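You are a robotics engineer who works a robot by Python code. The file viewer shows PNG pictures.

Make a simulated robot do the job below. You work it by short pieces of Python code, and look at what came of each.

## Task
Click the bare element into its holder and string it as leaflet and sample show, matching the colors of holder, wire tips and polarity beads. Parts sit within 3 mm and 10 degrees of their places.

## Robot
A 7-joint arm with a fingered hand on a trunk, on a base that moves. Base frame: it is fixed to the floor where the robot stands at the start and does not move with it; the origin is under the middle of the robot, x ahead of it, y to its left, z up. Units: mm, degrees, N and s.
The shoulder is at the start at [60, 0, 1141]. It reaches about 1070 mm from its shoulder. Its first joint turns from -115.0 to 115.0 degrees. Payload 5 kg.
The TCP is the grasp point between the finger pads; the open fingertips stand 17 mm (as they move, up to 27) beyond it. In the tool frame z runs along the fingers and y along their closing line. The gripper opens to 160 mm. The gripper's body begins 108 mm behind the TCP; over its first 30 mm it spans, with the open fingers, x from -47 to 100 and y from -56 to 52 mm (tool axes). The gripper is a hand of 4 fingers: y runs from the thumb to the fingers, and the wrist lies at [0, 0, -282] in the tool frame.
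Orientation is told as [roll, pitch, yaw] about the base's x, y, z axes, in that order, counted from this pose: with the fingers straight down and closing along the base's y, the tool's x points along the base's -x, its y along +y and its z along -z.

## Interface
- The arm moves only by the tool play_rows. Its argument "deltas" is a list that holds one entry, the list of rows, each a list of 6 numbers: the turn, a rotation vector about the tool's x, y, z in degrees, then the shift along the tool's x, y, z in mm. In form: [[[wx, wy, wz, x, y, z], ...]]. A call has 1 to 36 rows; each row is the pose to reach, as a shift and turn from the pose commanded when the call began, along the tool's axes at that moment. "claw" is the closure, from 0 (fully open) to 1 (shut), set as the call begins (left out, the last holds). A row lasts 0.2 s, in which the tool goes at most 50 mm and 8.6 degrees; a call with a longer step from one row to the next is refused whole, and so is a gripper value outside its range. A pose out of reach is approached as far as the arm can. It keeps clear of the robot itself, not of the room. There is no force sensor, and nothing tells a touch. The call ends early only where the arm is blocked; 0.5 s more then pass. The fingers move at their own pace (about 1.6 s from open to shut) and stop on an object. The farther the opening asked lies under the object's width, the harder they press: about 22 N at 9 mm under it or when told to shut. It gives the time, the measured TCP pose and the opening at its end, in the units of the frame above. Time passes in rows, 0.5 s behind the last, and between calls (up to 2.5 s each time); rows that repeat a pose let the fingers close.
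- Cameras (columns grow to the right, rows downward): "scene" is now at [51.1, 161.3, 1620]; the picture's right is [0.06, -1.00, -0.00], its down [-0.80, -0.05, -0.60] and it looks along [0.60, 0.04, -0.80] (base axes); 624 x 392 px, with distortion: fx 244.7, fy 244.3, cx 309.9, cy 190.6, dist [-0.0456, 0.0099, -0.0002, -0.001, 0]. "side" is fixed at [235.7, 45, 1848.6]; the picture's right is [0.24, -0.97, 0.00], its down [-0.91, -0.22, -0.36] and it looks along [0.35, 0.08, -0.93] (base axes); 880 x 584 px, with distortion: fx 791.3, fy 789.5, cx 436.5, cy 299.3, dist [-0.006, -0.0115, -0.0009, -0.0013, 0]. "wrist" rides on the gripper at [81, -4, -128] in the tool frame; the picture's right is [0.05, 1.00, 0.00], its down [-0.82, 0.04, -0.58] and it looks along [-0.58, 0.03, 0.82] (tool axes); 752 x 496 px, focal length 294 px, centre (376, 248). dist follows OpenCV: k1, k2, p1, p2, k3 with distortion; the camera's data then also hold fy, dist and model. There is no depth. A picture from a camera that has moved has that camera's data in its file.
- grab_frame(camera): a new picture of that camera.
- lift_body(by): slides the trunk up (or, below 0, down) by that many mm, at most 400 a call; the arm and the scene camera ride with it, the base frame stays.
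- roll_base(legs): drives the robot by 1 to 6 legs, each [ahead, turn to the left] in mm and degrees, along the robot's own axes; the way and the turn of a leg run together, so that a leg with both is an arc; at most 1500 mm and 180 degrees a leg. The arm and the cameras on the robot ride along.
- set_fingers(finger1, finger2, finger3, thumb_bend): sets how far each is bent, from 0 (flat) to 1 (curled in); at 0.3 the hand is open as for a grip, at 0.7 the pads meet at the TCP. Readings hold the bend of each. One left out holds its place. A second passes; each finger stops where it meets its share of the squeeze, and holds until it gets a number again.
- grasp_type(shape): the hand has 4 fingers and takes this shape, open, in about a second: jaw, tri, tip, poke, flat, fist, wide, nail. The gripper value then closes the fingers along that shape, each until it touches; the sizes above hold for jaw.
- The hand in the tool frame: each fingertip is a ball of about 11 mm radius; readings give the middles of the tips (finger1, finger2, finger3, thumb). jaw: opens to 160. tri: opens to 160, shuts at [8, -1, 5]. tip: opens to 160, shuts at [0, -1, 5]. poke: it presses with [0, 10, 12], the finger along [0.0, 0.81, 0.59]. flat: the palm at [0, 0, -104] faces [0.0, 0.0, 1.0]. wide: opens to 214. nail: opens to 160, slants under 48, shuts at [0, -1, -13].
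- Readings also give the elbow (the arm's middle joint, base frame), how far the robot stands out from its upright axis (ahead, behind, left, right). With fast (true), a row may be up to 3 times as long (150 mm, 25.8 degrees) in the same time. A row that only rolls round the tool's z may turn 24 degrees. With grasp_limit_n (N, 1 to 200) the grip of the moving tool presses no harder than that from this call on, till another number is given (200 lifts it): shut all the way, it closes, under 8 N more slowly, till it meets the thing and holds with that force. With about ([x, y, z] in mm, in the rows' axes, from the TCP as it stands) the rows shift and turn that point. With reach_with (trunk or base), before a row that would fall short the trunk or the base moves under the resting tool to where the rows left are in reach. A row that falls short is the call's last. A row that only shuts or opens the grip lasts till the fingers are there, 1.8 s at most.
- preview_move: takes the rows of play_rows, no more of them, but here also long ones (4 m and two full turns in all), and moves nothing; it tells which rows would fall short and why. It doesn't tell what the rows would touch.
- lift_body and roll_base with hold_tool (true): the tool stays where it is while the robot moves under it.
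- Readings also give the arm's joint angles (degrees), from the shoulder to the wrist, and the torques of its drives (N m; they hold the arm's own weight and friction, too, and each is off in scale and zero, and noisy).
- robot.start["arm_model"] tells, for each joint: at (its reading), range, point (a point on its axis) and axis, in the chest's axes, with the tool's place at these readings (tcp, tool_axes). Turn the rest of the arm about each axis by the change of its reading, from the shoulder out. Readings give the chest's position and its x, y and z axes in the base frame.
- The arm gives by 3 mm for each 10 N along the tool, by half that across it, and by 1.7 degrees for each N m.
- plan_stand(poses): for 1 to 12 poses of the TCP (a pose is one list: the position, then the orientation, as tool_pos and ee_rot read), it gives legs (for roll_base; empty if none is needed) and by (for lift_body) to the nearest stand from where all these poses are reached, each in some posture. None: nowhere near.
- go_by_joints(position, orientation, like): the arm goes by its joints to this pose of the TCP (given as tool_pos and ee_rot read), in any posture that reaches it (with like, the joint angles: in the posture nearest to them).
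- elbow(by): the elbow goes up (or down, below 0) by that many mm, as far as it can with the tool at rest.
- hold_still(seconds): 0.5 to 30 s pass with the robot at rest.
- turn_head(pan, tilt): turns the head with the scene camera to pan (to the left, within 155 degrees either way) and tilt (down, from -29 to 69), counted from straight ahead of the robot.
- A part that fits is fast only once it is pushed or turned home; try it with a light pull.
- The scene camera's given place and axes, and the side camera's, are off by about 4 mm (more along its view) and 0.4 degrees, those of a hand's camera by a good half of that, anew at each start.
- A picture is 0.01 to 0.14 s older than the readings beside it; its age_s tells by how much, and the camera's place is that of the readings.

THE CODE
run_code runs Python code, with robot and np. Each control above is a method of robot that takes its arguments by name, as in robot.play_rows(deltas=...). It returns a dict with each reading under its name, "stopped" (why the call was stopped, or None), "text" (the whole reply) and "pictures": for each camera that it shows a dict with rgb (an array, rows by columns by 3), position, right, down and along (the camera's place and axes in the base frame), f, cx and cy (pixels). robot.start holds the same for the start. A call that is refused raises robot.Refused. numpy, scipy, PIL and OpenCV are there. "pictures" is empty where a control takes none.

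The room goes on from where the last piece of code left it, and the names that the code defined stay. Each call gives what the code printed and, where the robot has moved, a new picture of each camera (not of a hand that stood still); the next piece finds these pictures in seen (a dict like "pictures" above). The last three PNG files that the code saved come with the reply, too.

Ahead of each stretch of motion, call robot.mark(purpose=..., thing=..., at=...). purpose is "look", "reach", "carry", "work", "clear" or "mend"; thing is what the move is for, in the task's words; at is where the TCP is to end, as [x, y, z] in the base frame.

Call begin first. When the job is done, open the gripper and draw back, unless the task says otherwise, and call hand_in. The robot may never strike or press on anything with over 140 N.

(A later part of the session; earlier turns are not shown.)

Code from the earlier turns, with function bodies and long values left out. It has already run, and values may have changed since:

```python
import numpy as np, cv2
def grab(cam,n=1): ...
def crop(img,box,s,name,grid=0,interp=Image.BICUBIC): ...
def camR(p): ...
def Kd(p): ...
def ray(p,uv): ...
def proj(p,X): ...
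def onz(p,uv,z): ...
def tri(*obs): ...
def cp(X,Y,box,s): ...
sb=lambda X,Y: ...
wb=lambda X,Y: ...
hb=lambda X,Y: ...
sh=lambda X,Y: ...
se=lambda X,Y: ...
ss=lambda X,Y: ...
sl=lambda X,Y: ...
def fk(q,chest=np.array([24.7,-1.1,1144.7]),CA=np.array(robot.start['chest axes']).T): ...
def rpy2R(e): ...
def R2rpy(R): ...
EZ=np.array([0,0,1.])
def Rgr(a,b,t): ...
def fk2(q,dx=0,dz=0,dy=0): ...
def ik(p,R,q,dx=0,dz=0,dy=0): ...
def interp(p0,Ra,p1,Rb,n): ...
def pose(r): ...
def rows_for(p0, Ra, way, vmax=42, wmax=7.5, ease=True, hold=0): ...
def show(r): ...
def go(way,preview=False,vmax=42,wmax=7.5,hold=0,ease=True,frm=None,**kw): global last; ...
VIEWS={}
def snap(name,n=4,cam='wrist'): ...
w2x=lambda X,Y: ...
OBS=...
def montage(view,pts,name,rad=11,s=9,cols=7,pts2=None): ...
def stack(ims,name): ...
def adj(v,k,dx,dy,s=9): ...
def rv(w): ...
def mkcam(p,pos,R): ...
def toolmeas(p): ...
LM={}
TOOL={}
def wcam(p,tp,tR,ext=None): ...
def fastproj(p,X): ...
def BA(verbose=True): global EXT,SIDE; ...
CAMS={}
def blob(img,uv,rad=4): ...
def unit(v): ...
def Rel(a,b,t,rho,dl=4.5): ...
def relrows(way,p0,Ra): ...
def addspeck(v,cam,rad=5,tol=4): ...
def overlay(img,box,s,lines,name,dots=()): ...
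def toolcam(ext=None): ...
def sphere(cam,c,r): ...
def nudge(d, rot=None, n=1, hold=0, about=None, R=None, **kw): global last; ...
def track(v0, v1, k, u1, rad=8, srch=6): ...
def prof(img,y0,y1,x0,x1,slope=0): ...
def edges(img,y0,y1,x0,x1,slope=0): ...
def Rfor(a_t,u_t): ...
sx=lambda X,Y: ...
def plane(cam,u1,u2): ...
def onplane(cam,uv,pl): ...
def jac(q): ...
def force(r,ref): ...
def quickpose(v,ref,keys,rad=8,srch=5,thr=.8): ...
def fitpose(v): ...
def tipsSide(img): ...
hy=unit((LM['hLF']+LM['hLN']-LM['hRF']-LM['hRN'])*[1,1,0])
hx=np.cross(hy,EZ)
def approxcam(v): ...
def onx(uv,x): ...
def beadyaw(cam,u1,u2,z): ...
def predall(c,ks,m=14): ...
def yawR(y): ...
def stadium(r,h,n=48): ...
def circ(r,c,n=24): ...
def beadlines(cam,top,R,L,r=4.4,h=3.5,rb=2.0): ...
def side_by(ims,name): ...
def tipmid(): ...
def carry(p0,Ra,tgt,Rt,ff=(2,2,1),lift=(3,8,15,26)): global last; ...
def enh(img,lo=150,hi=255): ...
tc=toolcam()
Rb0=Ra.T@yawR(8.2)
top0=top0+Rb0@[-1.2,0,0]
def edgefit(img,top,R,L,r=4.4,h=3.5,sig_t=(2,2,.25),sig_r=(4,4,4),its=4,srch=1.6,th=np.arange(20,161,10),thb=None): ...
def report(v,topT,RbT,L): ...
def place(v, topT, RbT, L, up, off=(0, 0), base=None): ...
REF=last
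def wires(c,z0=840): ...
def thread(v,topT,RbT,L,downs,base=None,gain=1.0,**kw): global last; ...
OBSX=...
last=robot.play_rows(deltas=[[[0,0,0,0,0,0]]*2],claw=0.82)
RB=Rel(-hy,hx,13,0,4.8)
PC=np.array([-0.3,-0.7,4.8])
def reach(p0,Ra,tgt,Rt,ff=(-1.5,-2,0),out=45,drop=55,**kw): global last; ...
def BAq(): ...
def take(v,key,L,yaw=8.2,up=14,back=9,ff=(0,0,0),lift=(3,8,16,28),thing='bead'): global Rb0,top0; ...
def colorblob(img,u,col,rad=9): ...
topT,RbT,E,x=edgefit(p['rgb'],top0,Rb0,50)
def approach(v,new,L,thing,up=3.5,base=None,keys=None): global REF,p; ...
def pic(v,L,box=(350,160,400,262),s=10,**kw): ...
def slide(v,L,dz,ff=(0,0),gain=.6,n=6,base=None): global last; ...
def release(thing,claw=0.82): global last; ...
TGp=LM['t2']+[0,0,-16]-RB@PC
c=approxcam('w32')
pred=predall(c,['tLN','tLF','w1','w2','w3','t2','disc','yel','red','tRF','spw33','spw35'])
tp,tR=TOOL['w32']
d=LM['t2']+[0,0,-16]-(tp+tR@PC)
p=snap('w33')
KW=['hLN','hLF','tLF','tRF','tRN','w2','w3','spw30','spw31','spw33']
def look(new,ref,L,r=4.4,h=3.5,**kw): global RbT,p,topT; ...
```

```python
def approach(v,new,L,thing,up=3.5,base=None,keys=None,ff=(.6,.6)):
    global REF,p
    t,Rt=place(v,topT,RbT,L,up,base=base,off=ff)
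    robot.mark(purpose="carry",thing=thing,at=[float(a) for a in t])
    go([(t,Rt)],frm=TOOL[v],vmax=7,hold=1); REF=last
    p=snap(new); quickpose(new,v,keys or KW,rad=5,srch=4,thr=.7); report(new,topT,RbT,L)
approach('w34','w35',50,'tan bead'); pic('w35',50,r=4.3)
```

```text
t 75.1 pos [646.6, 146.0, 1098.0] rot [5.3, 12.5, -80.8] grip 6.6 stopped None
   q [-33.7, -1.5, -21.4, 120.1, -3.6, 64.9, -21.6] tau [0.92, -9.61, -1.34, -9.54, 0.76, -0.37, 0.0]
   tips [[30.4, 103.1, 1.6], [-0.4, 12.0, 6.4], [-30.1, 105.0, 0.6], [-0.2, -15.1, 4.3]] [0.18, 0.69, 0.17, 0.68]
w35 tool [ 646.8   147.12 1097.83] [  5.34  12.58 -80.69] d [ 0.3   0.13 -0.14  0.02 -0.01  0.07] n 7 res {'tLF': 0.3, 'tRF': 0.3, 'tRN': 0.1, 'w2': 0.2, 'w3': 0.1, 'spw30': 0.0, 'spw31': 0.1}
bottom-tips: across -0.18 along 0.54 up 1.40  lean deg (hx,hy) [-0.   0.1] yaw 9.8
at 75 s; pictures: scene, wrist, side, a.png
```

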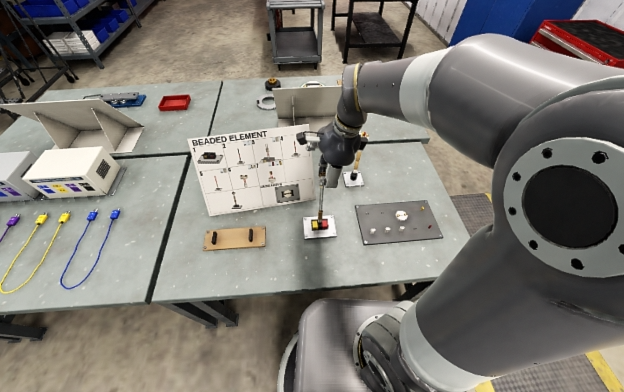

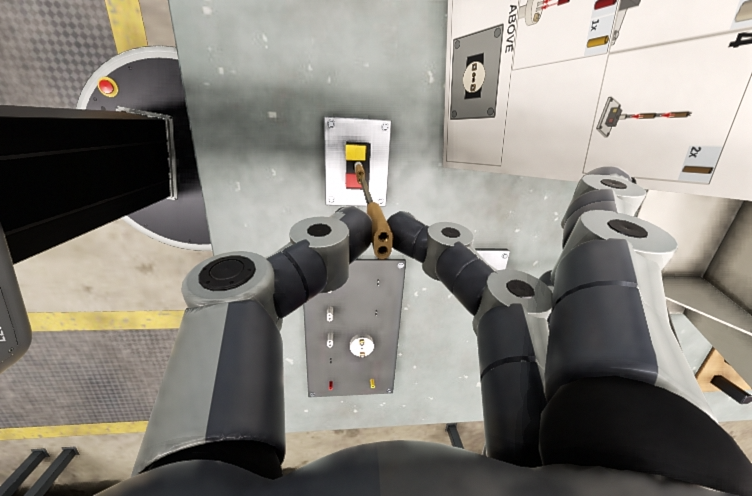

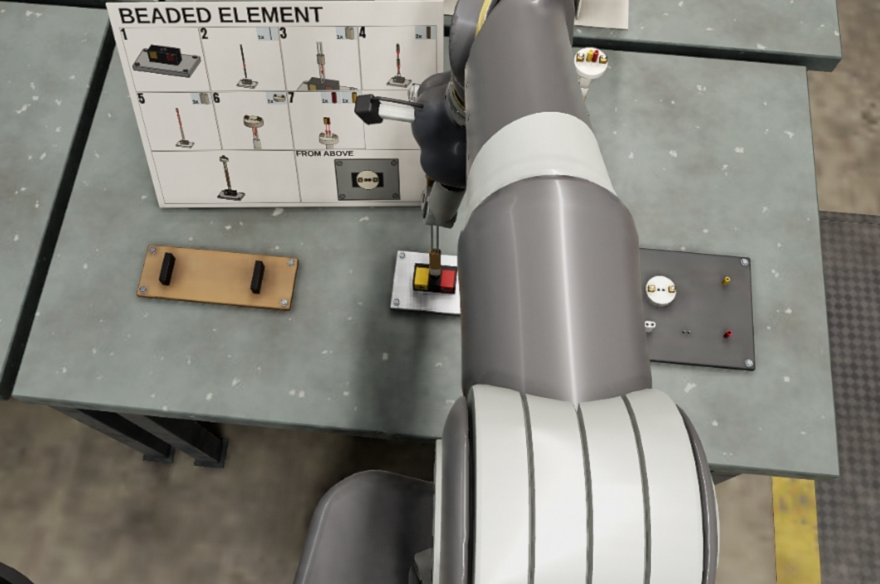

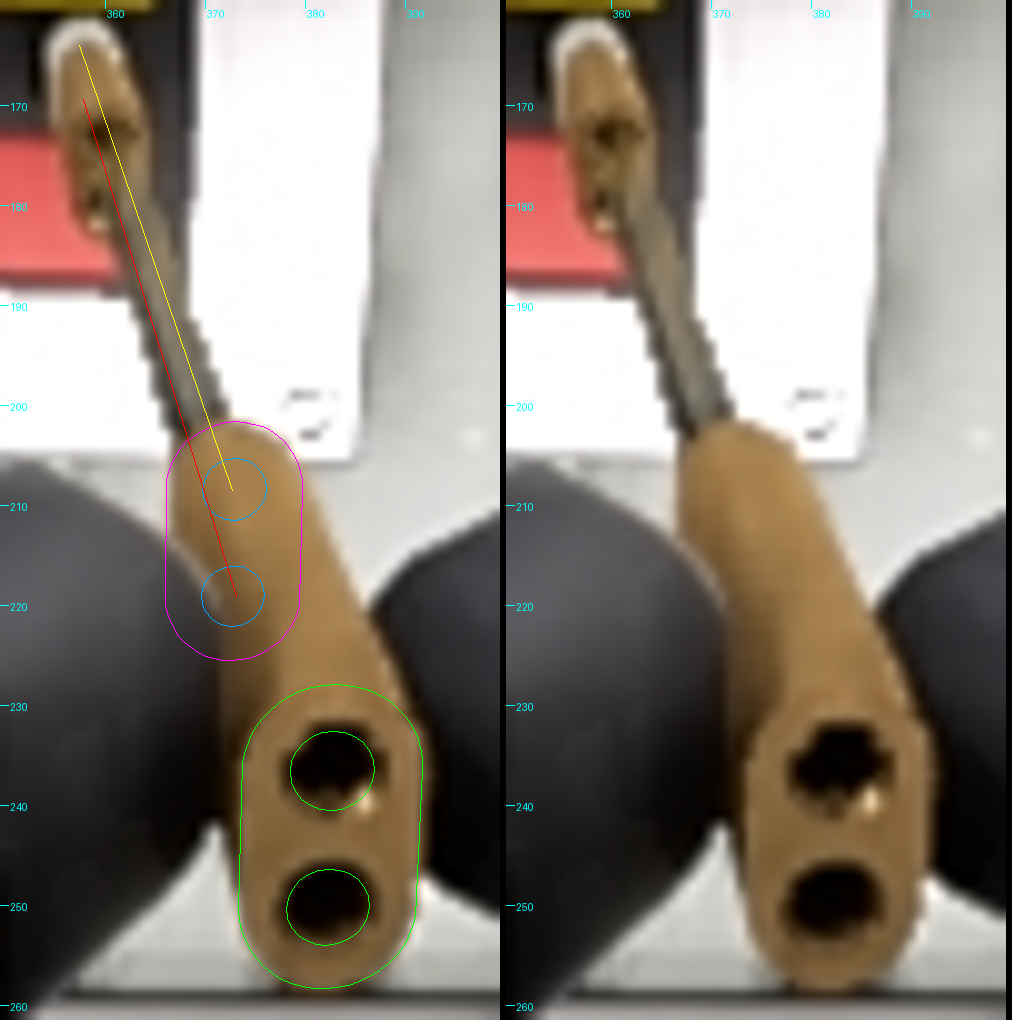

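```python
def shifted(a,b,u,rad=14):
    OBS['_t']={'k':u}; VIEWS['_t']=VIEWS[a]; v,sc=track('_t',b,'k',u,rad=rad,srch=5); del OBS['_t']
    return np.array(v)-u,float(sc)
def enter(v,new,L,thing,gain=.8,downs=(0.5,2,4,6.5,9),base=None,rad=9):
    global p
    robot.mark(purpose="work",thing=thing,at=[float(a) for a in TOOL[v][0]-[0,0,downs[-1]]])
    thread(v,topT,RbT,L,list(downs),gain=gain,base=base)
    p=snap(new); quickpose(new,v,KW,rad=5,srch=4,thr=.7); report(new,topT,RbT,L)
    d,sc=shifted(v,new,tuple(fastproj(tc,topT)[0]),rad); print('shift in pinch px',d,sc)
    return np.abs(d).max()<1.6 and force(last,REF)[2]<3
ok=enter('w35','w36',50,'tan bead')
if ok:
    slide('w36',50,49,ff=(-1.2,0),n=7)
    p=snap('w37'); quickpose('w37','w36',KW,rad=5,srch=4,thr=.7); report('w37',topT,RbT,50); pic('w37',50,r=4.3,box=(350,180,400,275))
else: pic('w36',50,r=4.3)
```

```text
t 76.5 pos [646.9, 147.4, 1088.7] rot [5.3, 12.7, -80.7] grip 6.6 stopped None
   q [-33.6, -0.9, -21.5, 120.8, -2.5, 63.4, -21.9] tau [0.68, -9.76, -1.28, -9.77, 0.6, -0.16, 0.05]
   tips [[30.4, 103.1, 1.6], [-0.4, 12.0, 6.4], [-30.1, 105.0, 0.6], [-0.2, -15.1, 4.3]] [0.18, 0.69, 0.17, 0.68]
F [ 0.88  0.68 -1.19]
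w36 tool [ 647.5   147.26 1088.85] [  5.27  12.65 -80.65] d [ 0.19 -0.1  -0.33  0.    0.    0.04] n 7 res {'tLF': 0.3, 'tRF': 0.2, 'tRN': 0.2, 'w2': 0.1, 'w3': 0.1, 'spw30': 0.1, 'spw31': 0.1}
bottom-tips: across 0.48 along 0.62 up -7.59  lean deg (hx,hy) [0.1 0. ] yaw 9.8
shift in pinch px [ 0.   -0.75] 0.924162745475769
t 78.3 pos [647.0, 145.9, 1039.6] rot [5.7, 12.5, -80.5] grip 6.7 stopped None
   q [-32.7, 2.8, -21.3, 125.1, 3.7, 54.7, -23.9] tau [1.2, -10.04, -1.86, -8.64, 0.36, 0.16, 0.17]
   tips [[30.4, 103.1, 1.6], [-0.4, 12.0, 6.4], [-30.1, 105.0, 0.6], [-0.4, -15.2, 3.0]] [0.18, 0.69, 0.17, 0.68]
F [ 2.86  2.3  -1.91]
w37 tool [ 646.2   146.26 1039.41] [  5.65  12.54 -80.53] d [ 0.04 -0.56 -0.37 -0.    0.01  0.01] n 7 res {'tLF': 0.1, 'tRF': 0.3, 'tRN': 0.1, 'w2': 0.0, 'w3': 0.3, 'spw30': 0.1, 'spw31': 0.2}
bottom-tips: across -0.70 along -0.25 up -57.02  lean deg (hx,hy) [-0.3  0.1] yaw 9.9
at 78 s; pictures: scene, wrist, side, a.png
```

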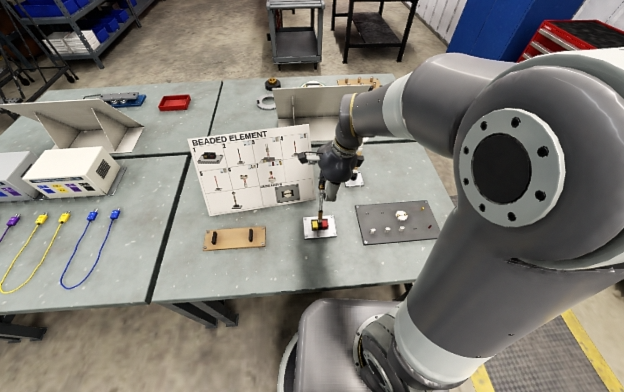

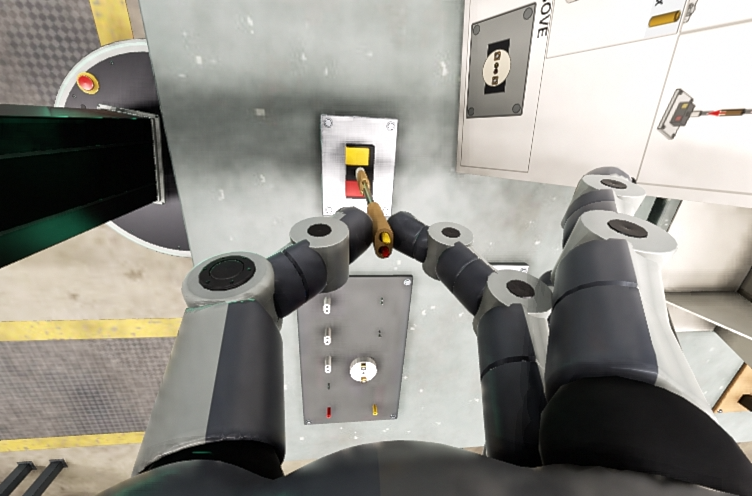

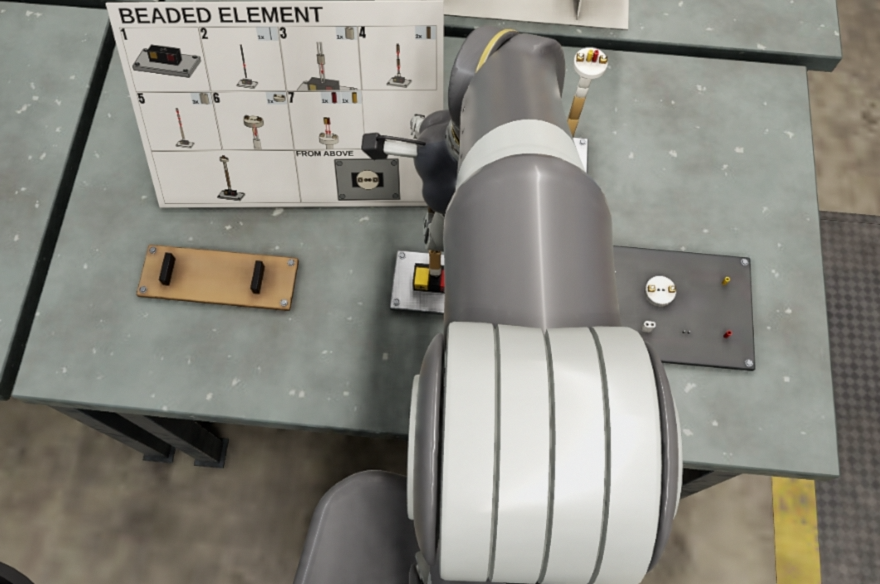

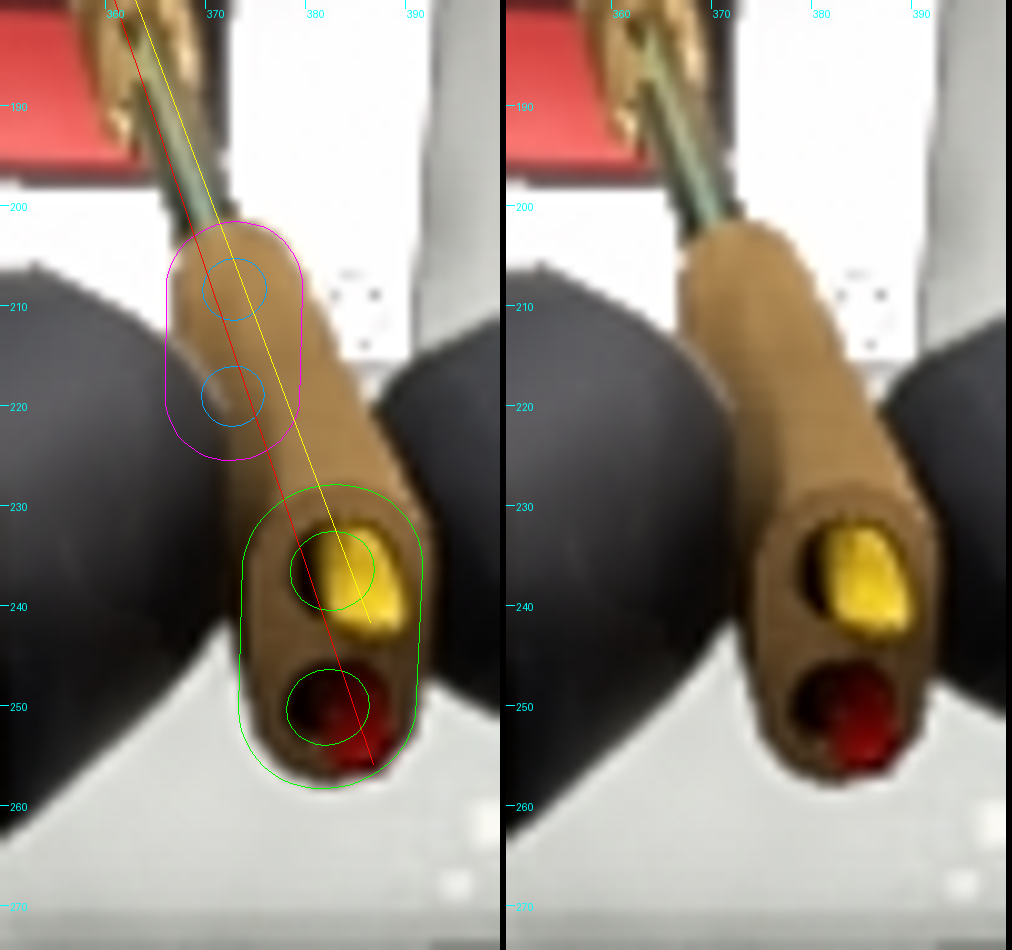

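```python
for v in ['w33','w35','w36','w37']: OBSX[v]=OBS.pop(v)
release('tan bead')
assert last['grip_width']>22
TGp=LM['w1']+[0,0,-5]-RB@PC
robot.mark(purpose="reach",thing="white bead",at=[float(v) for v in TGp])
reach(*TOOL['w37'],TGp,RB,ff=(0,0,1.5))
p=snap('w38'); print(toolmeas(p)[0],TGp)
c=approxcam('w38')
pred=predall(c,['tLN','tLF','w1','w2','w3','disc','red','hRN','hRF','spw33','spw35','spw32'])
montage('w38',pred,'a.png',rad=20,s=6,cols=6)
```

```text
t 79.8 pos [646.8, 145.8, 1039.8] rot [5.7, 12.5, -80.6] grip 29.2 stopped None
   q [-32.7, 2.7, -21.3, 125.1, 3.7, 54.6, -23.8] tau [0.86, -10.09, -1.32, -8.86, 0.63, -0.24, 0.02]
   tips [[30.3, 123.3, -14.1], [0.0, 25.4, 6.8], [-30.2, 120.2, -11.2], [-0.1, -27.7, 4.4]] [0.03, 0.63, 0.04, 0.63]
t 82.4 pos [632.4, -46.1, 830.3] rot [4.8, 13.0, -81.8] grip 29.3 stopped None
   q [-2.4, 30.4, -20.9, 131.1, 43.0, 36.5, -80.9] tau [0.0, -15.12, -3.95, -4.16, 0.38, 0.3, 0.03]
   tips [[30.5, 125.4, -15.4], [0.0, 25.4, 6.8], [-29.3, 125.0, -15.3], [0.0, -24.8, 4.2]] [0.01, 0.63, 0.01, 0.63]
[633.19 -46.1  830.51] [634.87 -47.69 828.06]
at 82 s; pictures: scene, wrist, side, a.png
```

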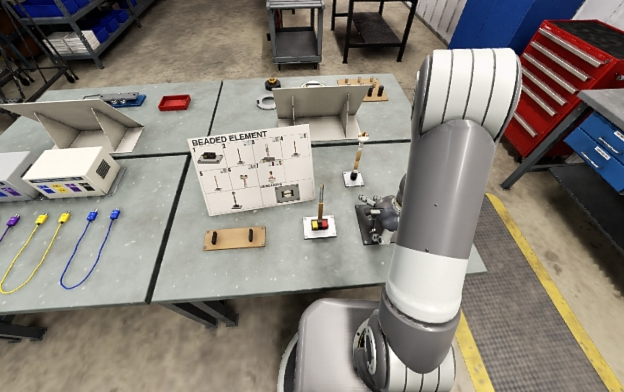

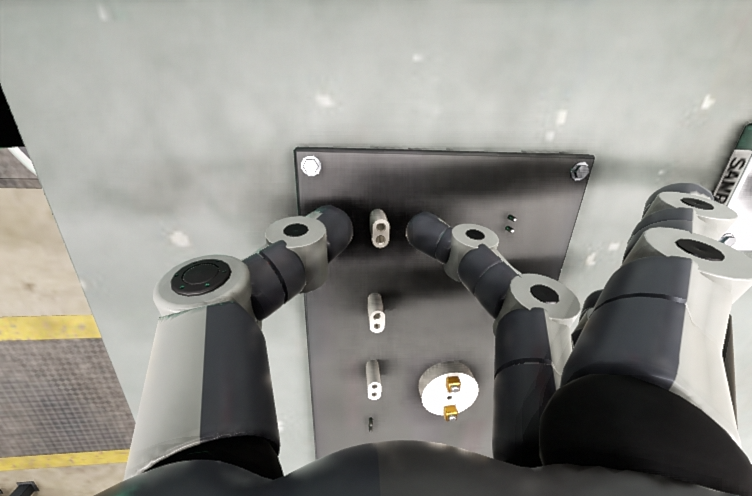

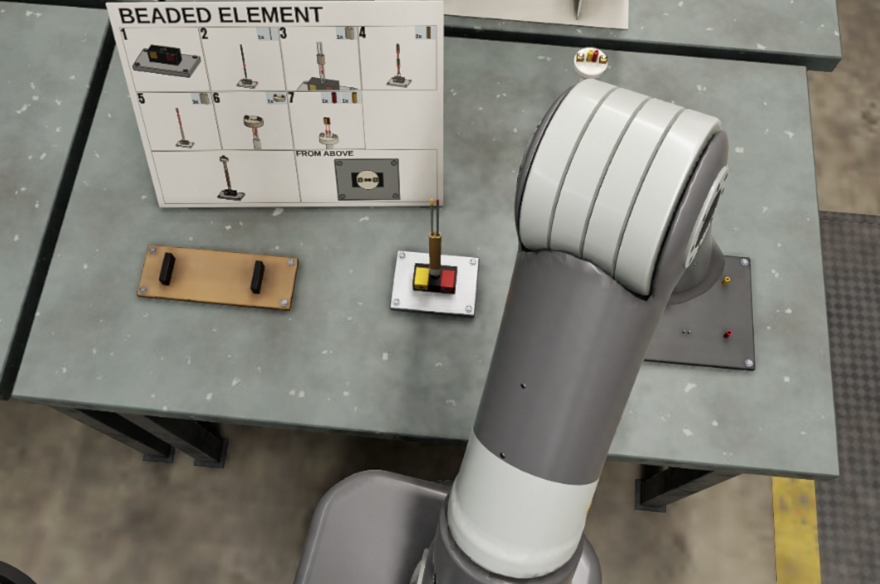

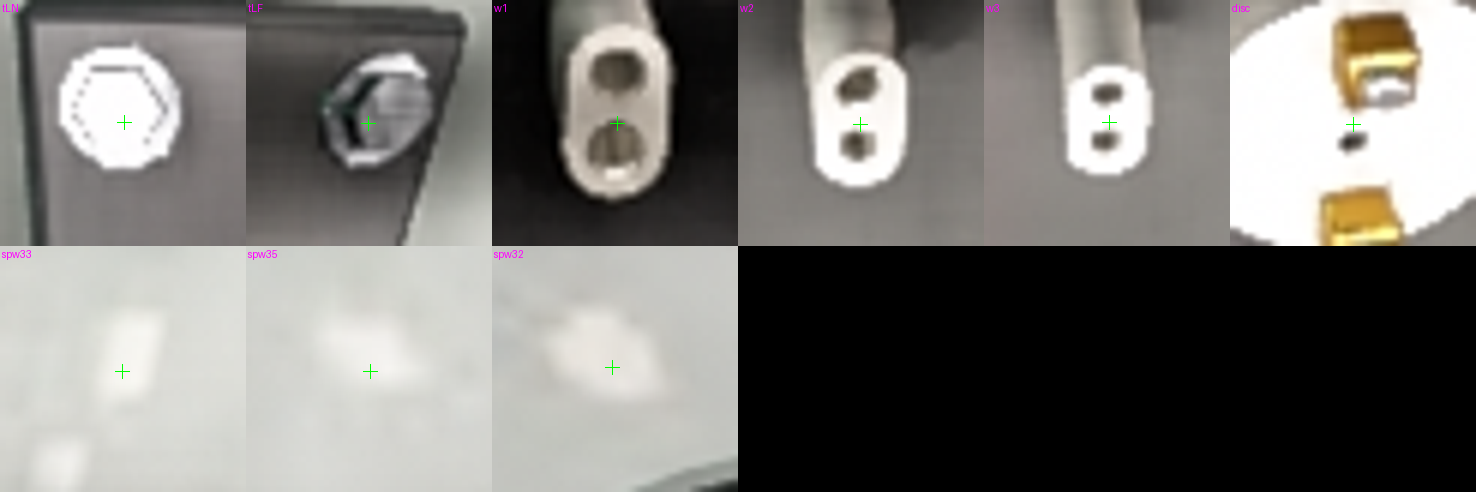

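```python
OBS['w38']={k:tuple(pred[k]) for k in ['tLN','tLF','w1','w2','w3','spw33','spw35','spw32']}
for k,d in {'tLN':(-5,-14),'tLF':(9,-13),'w1':(0,-12),'w2':(-1,-4),'w3':(-1,-3),'spw33':(10,-15),'spw35':(-1,-20),'spw32':(-6,-12)}.items(): adj('w38',k,*d,s=6)
BAq()
tp,tR=TOOL['w38']; d=LM['w1']+[0,0,-5]-(tp+tR@PC); print(tp,d)
nudge(d,claw=1.0,grasp_limit_n=6,hold=4)
p=snap('w39'); quickpose('w39','w38',['tLN','tLF','w2','w3','spw33','spw35','spw32'],rad=9,thr=.7)
overlay(p['rgb'],(330,190,430,280),8,beadlines(CAMS['w39'],LM['w1'],yawR(8.2),20),'b.png')
assert 4<last['grip_width']<10
tgt=take('w39','w1',20,thing='white bead',up=16,back=10,ff=(-1,0,0),lift=(3,8,15,26))
KW=['hLN','hLF','tLF','tRF','tRN','w2','w3','spw30','spw31','spw33']
look('w40','w34',20,r=4.25)
```

```text
EXT [ 0.64 -1.43  1.15  0.06 -0.07  0.15] sd [0.61 0.69 0.74 0.07 0.08 0.06] SIDE [-0.79  0.34  2.48 -0.1  -0.01 -0.01] pp [-0.   -0.02]
w38 dpose [ 0.32 -1.1  -0.72 -0.    0.01  0.01] rms 0.1 {}
s0 {}
[633.51 -47.2  829.79] [ 1.47 -0.39 -1.53]
t 83.8 pos [634.7, -48.8, 829.0] rot [4.8, 12.9, -81.8] grip 6.2 stopped None
   q [-2.4, 30.5, -20.9, 130.9, 43.0, 36.5, -80.8] tau [1.8, -14.1, -3.55, -4.75, 0.57, 0.08, -0.03]
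   tips [[30.5, 124.3, -14.1], [-0.6, 10.3, 5.7], [-29.3, 123.3, -13.9], [0.2, -16.7, 3.9]] [0.02, 0.7, 0.03, 0.67]
w39 tool [634.41 -47.6  829.49] [  4.78  12.93 -81.9 ] d [ 0.13  0.07  0.8   0.01 -0.02 -0.01] n 7 res {'tLN': 0.2, 'tLF': 0.2, 'w2': 0.4, 'w3': 0.1, 'spw33': 0.1, 'spw35': 0.2, 'spw32': 0.2}
t 87.3 pos [650.4, 134.4, 1095.1] rot [4.9, 13.3, -80.6] grip 4.6 stopped None
   q [-32.0, -0.8, -22.1, 120.0, -2.4, 65.6, -25.1] tau [1.31, -9.56, -1.33, -9.47, 0.78, 0.06, 0.06]
   tips [[29.7, 109.0, -3.1], [-0.6, 10.3, 5.7], [-29.8, 109.2, -2.6], [0.2, -16.7, 3.9]] [0.16, 0.7, 0.15, 0.68]
w40 tool [ 649.71  135.19 1094.71] [  4.86  13.34 -80.64] d [-0.48  0.33  0.28 -0.01  0.03 -0.02] n 7 res {'tLF': 0.3, 'tRF': 0.2, 'tRN': 0.2, 'w2': 0.2, 'w3': 0.1, 'spw30': 0.1, 'spw31': 0.1}
yT off [-0.03  0.78]
w40 tool [ 649.67  135.58 1094.53] [  4.85  13.28 -80.63] d [-0.52  0.72  0.11 -0.06  0.04 -0.01] n 8 res {'tLF': 0.2, 'tRF': 0.2, 'tRN': 0.2, 'w2': 0.2, 'w3': 0.1, 'spw30': 0.1, 'spw31': 0.1, 'yT': 0.2}
[-1.4   0.22 -0.01  0.5  -2.53 -1.24 -0.06]
bottom-tips: across 0.18 along -10.07 up 15.03  lean deg (hx,hy) [-2.6 -0.9] yaw 8.2
at 87 s; pictures: scene, wrist, side, b.png, a.png
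```

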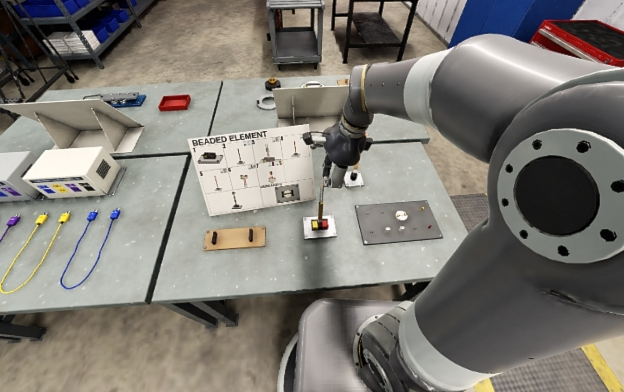

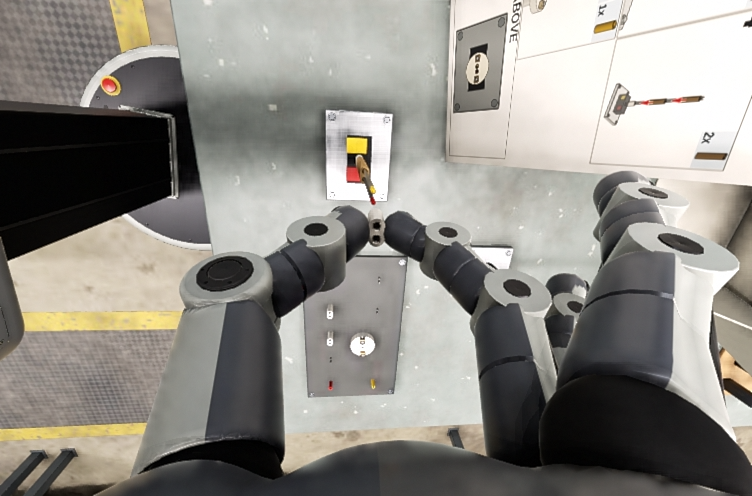

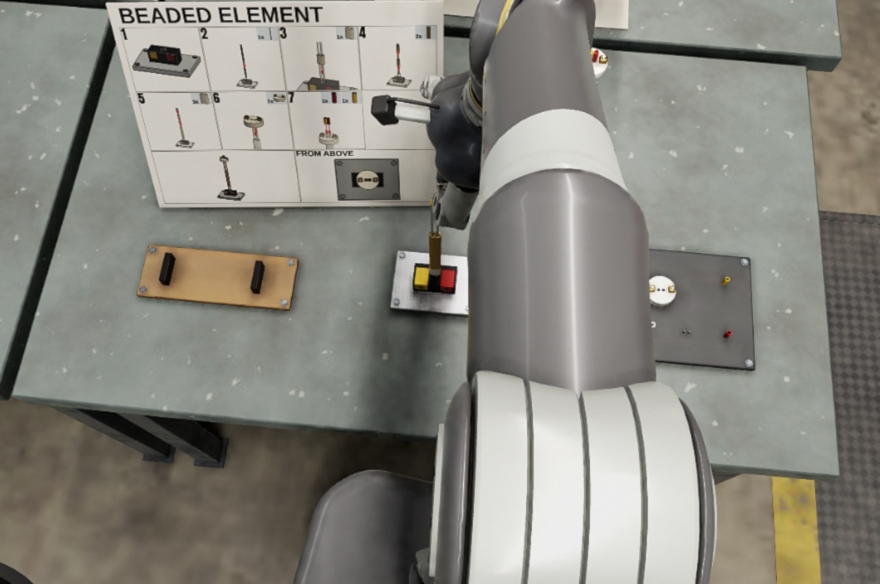

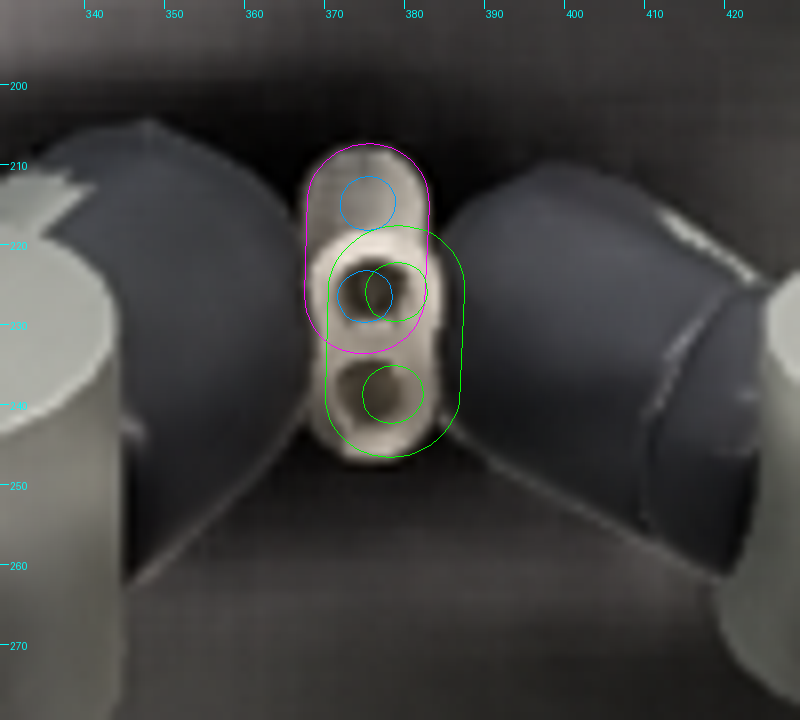

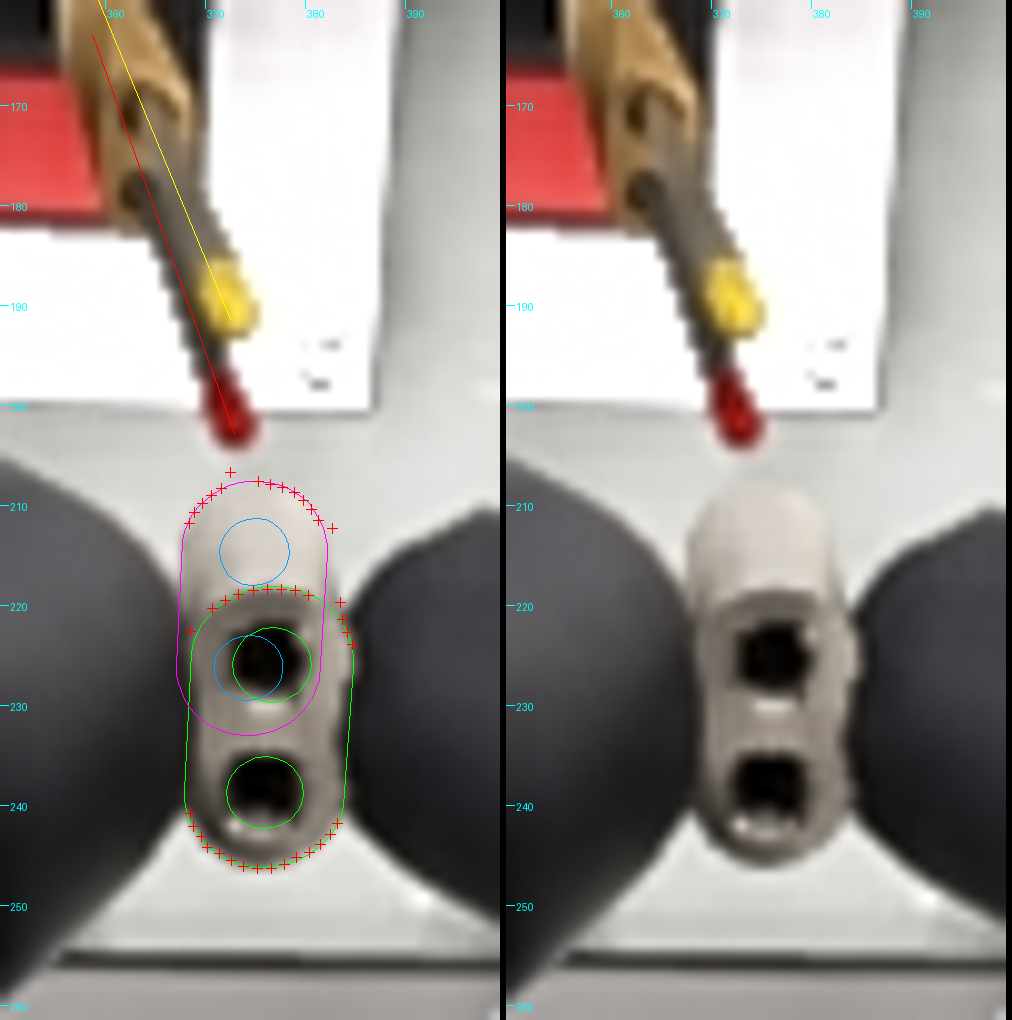

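```python
approach('w40','w41',20,'white bead',up=4,ff=(.3,.3)); pic('w41',20,r=4.25)
```

```text
t 88.6 pos [648.5, 147.1, 1083.7] rot [2.1, 12.4, -79.8] grip 4.5 stopped None
   q [-32.7, 2.1, -21.3, 118.4, -2.9, 67.4, -25.3] tau [0.56, -10.55, -0.9, -9.56, 0.74, -0.18, 0.08]
   tips [[30.0, 110.0, -3.8], [-0.6, 10.3, 5.7], [-30.2, 110.0, -2.4], [0.2, -16.7, 3.9]] [0.15, 0.7, 0.15, 0.68]
w41 tool [ 648.07  146.79 1083.42] [  2.13  12.41 -79.75] d [ 0.25 -0.42 -0.39 -0.   -0.01  0.04] n 7 res {'tLF': 0.2, 'tRF': 0.3, 'tRN': 0.1, 'w2': 0.0, 'w3': 0.1, 'spw30': 0.1, 'spw31': 0.2}
bottom-tips: across -0.77 along 0.89 up 3.93  lean deg (hx,hy) [0.1 0. ] yaw 9.7
at 89 s; pictures: scene, wrist, side, a.png
```

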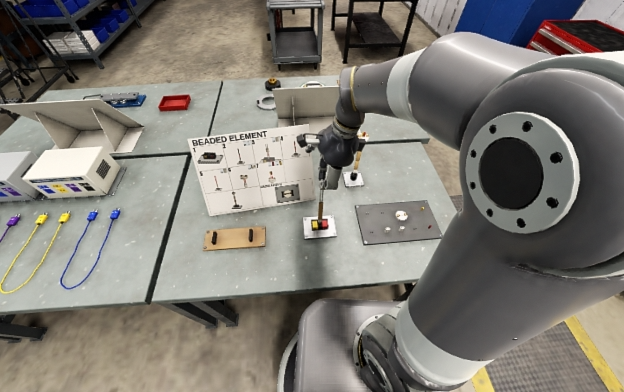

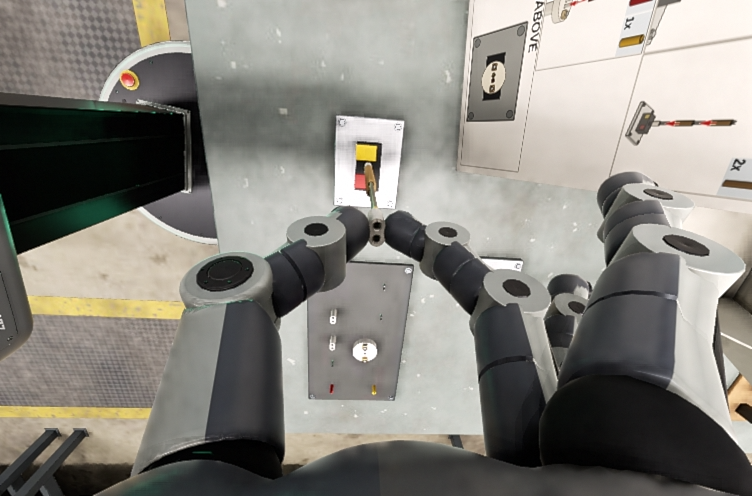

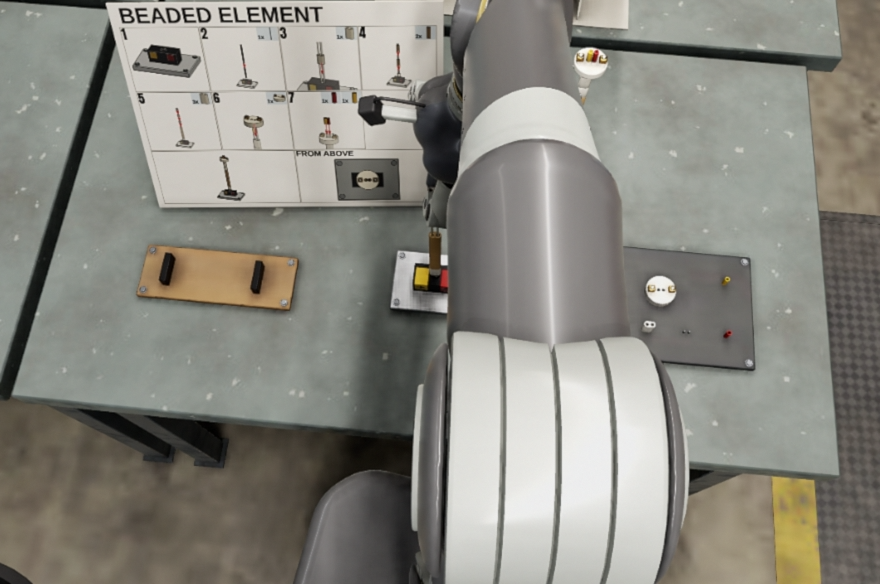

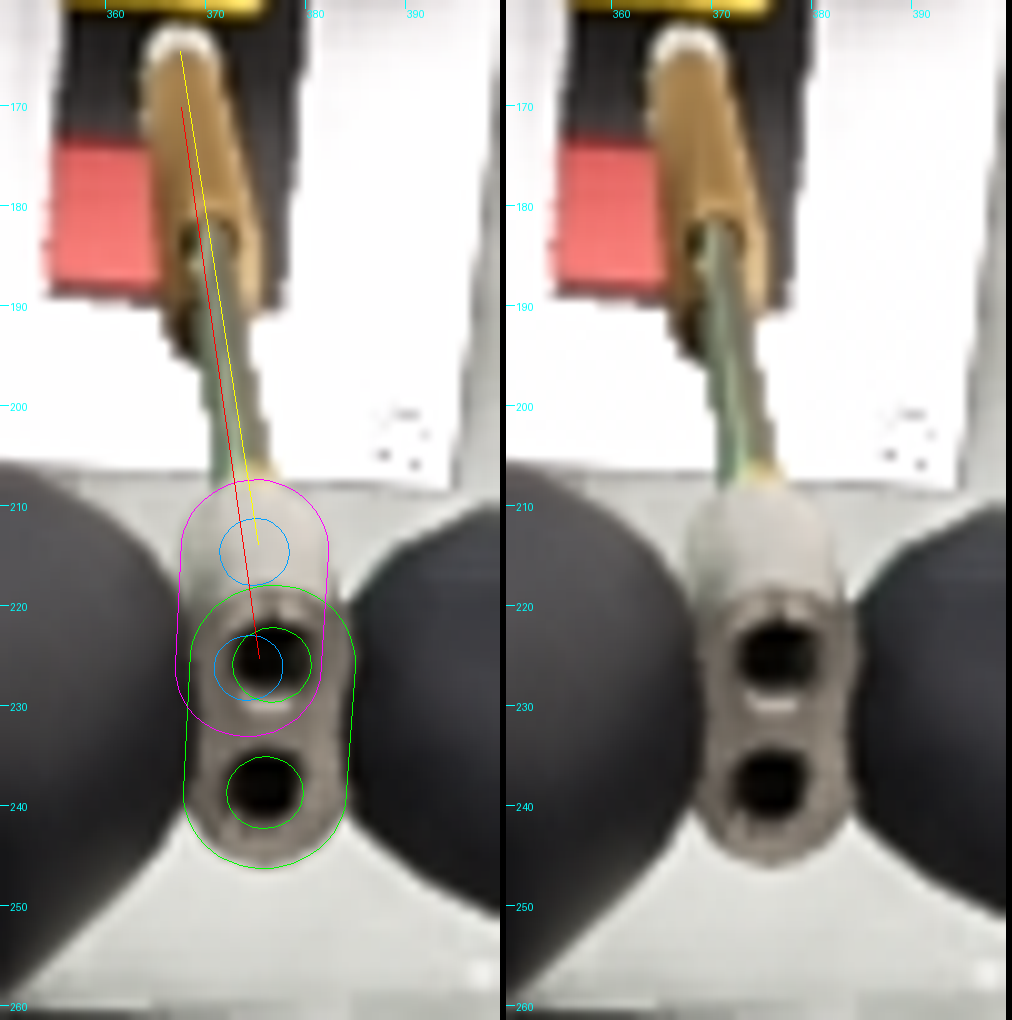

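```python
ok=enter('w41','w42',20,'white bead',gain=.8,downs=(1,3,5,7.5,10.5))
if ok:
    slide('w42',20,22,ff=(-.5,0),n=4)
    p=snap('w43'); quickpose('w43','w42',KW,rad=5,srch=4,thr=.7); report('w43',topT,RbT,20); pic('w43',20,r=4.25,box=(350,180,400,275))
else: pic('w42',20,r=4.25)
```

```text
t 89.9 pos [648.7, 144.6, 1073.1] rot [2.1, 12.4, -79.8] grip 4.5 stopped None
   q [-32.4, 2.9, -21.3, 119.3, -1.7, 65.7, -25.7] tau [0.54, -11.32, -1.94, -9.35, 0.7, -0.12, 0.13]
   tips [[30.0, 110.0, -3.8], [-0.6, 10.3, 5.7], [-30.2, 110.0, -2.4], [0.2, -16.7, 3.9]] [0.15, 0.7, 0.15, 0.68]
F [ 0.6   0.82 -1.11]
w42 tool [ 648.83  145.57 1072.74] [  2.15  12.46 -79.79] d [-0.18  0.61 -0.22  0.05  0.01 -0.  ] n 7 res {'tLF': 0.3, 'tRF': 0.2, 'tRN': 0.1, 'w2': 0.0, 'w3': 0.3, 'spw30': 0.1, 'spw31': 0.2}
bottom-tips: across -0.19 along -0.41 up -6.74  lean deg (hx,hy) [ 0. -0.] yaw 9.7
shift in pinch px [0.12 0.25] 0.9480656385421753
t 91.5 pos [648.6, 144.9, 1051.8] rot [2.1, 12.5, -79.8] grip 4.3 stopped None
   q [-31.9, 4.6, -21.2, 120.9, 0.8, 62.1, -26.4] tau [1.14, -10.77, -1.66, -8.56, 0.53, -0.31, 0.04]
   tips [[30.0, 110.0, -3.8], [-0.1, 11.4, 6.7], [-30.2, 110.0, -2.4], [0.2, -16.7, 3.9]] [0.15, 0.69, 0.15, 0.68]
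F [0.24 1.19 0.95]
w43 tool [ 648.52  145.53 1050.93] [  2.19  12.51 -79.79] d [-0.05 -0.07 -0.15  0.04 -0.    0.03] n 7 res {'tLF': 0.2, 'tRF': 0.1, 'tRN': 0.2, 'w2': 0.1, 'w3': 0.1, 'spw30': 0.1, 'spw31': 0.2}
bottom-tips: across -0.50 along -0.39 up -28.55  lean deg (hx,hy) [ 0.  -0.1] yaw 9.6
at 92 s; pictures: scene, wrist, side, a.png
```

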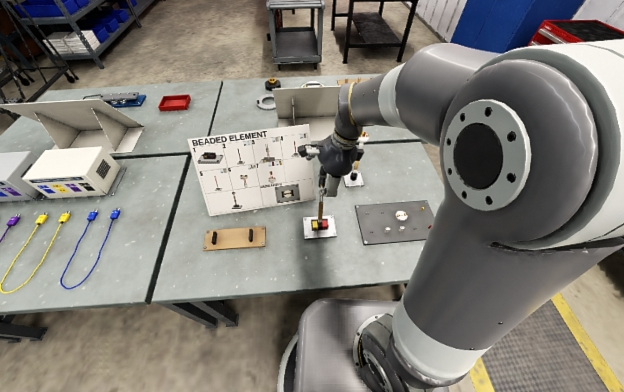

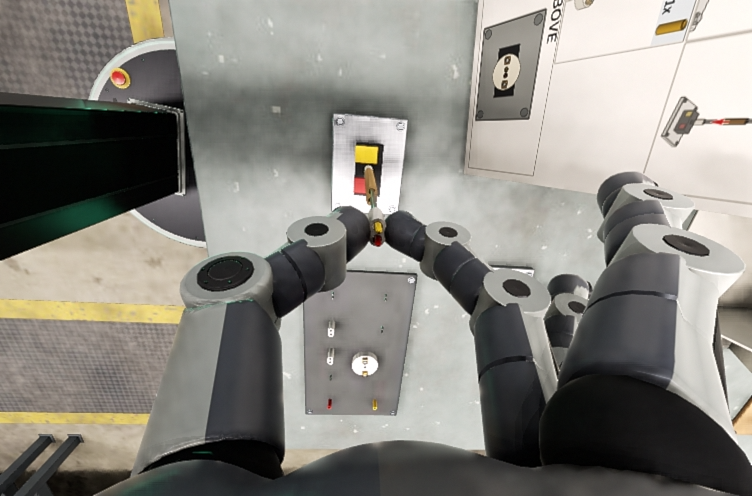

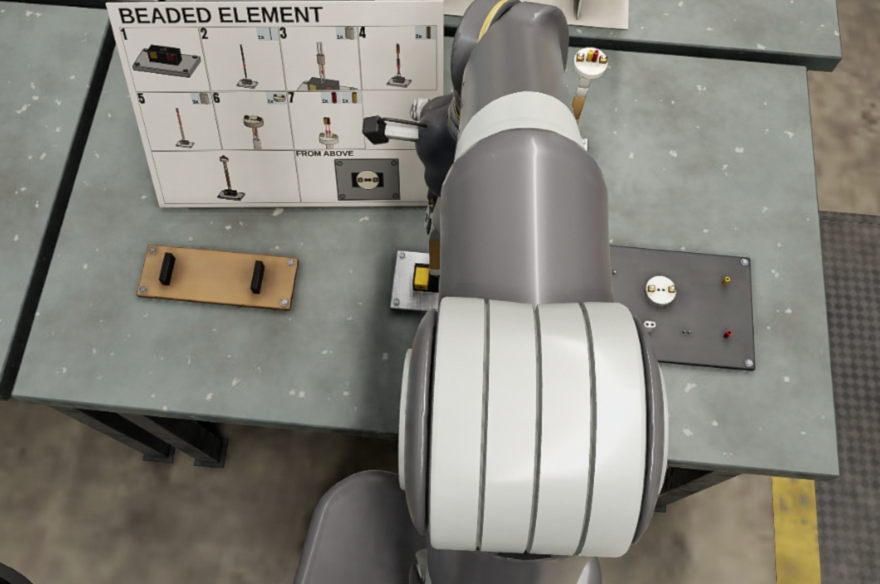

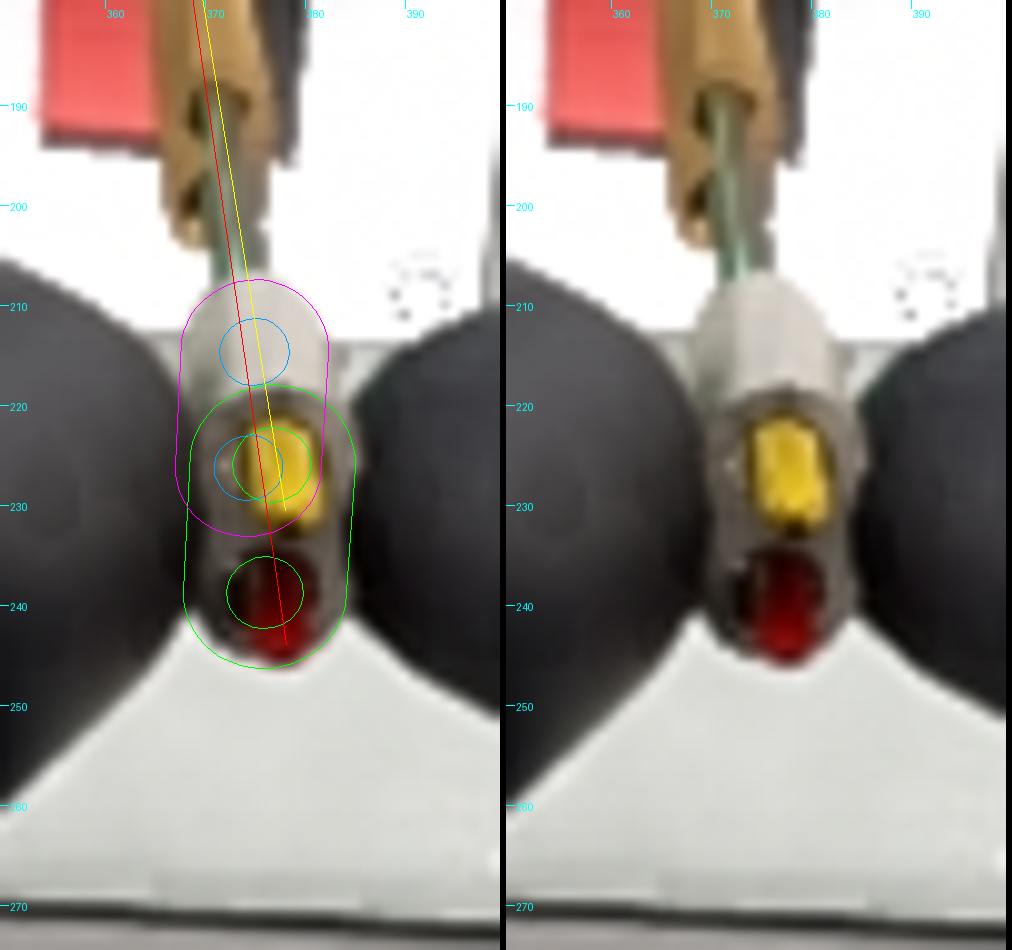

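```python
for v in ['w39','w41','w42','w43']: OBSX[v]=OBS.pop(v)
release('white bead')
assert last['grip_width']>22
PC=np.array([-0.3,-1.4,4.8])
TGp=LM['w2']+[0,0,-5]-RB@PC
robot.mark(purpose="reach",thing="white bead",at=[float(v) for v in TGp])
reach(*TOOL['w43'],TGp,RB,ff=(0.5,-.3,1.5))
p=snap('w44'); print(toolmeas(p)[0],TGp)
c=approxcam('w44')
pred=predall(c,['tLN','tLF','w2','w3','disc','red','yel','spw33','spw35','spw32'])
montage('w44',pred,'a.png',rad=20,s=6,cols=6)
```

```text
t 93.5 pos [648.7, 144.9, 1051.4] rot [2.1, 12.5, -79.8] grip 25.9 stopped None
   q [-32.0, 4.6, -21.2, 120.9, 0.9, 62.0, -26.3] tau [0.88, -11.63, -1.41, -9.22, 0.62, 0.0, 0.12]
   tips [[29.8, 122.0, -12.1], [0.4, 24.8, 7.3], [-30.7, 122.5, -13.1], [0.0, -27.3, 3.9]] [0.03, 0.63, 0.02, 0.63]
t 96.6 pos [642.9, -104.4, 831.4] rot [4.7, 13.0, -81.4] grip 28.2 stopped None
   q [3.4, 32.8, -22.6, 126.1, 37.7, 41.3, -84.7] tau [0.62, -15.95, -3.45, -4.59, 0.53, 0.26, 0.06]
   tips [[29.8, 122.0, -12.1], [0.0, 23.9, 6.3], [-29.7, 123.2, -14.8], [0.0, -27.3, 3.9]] [0.03, 0.63, 0.02, 0.63]
[ 643.05 -103.64  830.36] [ 643.35 -101.9   828.43]
at 97 s; pictures: scene, wrist, side, a.png
```

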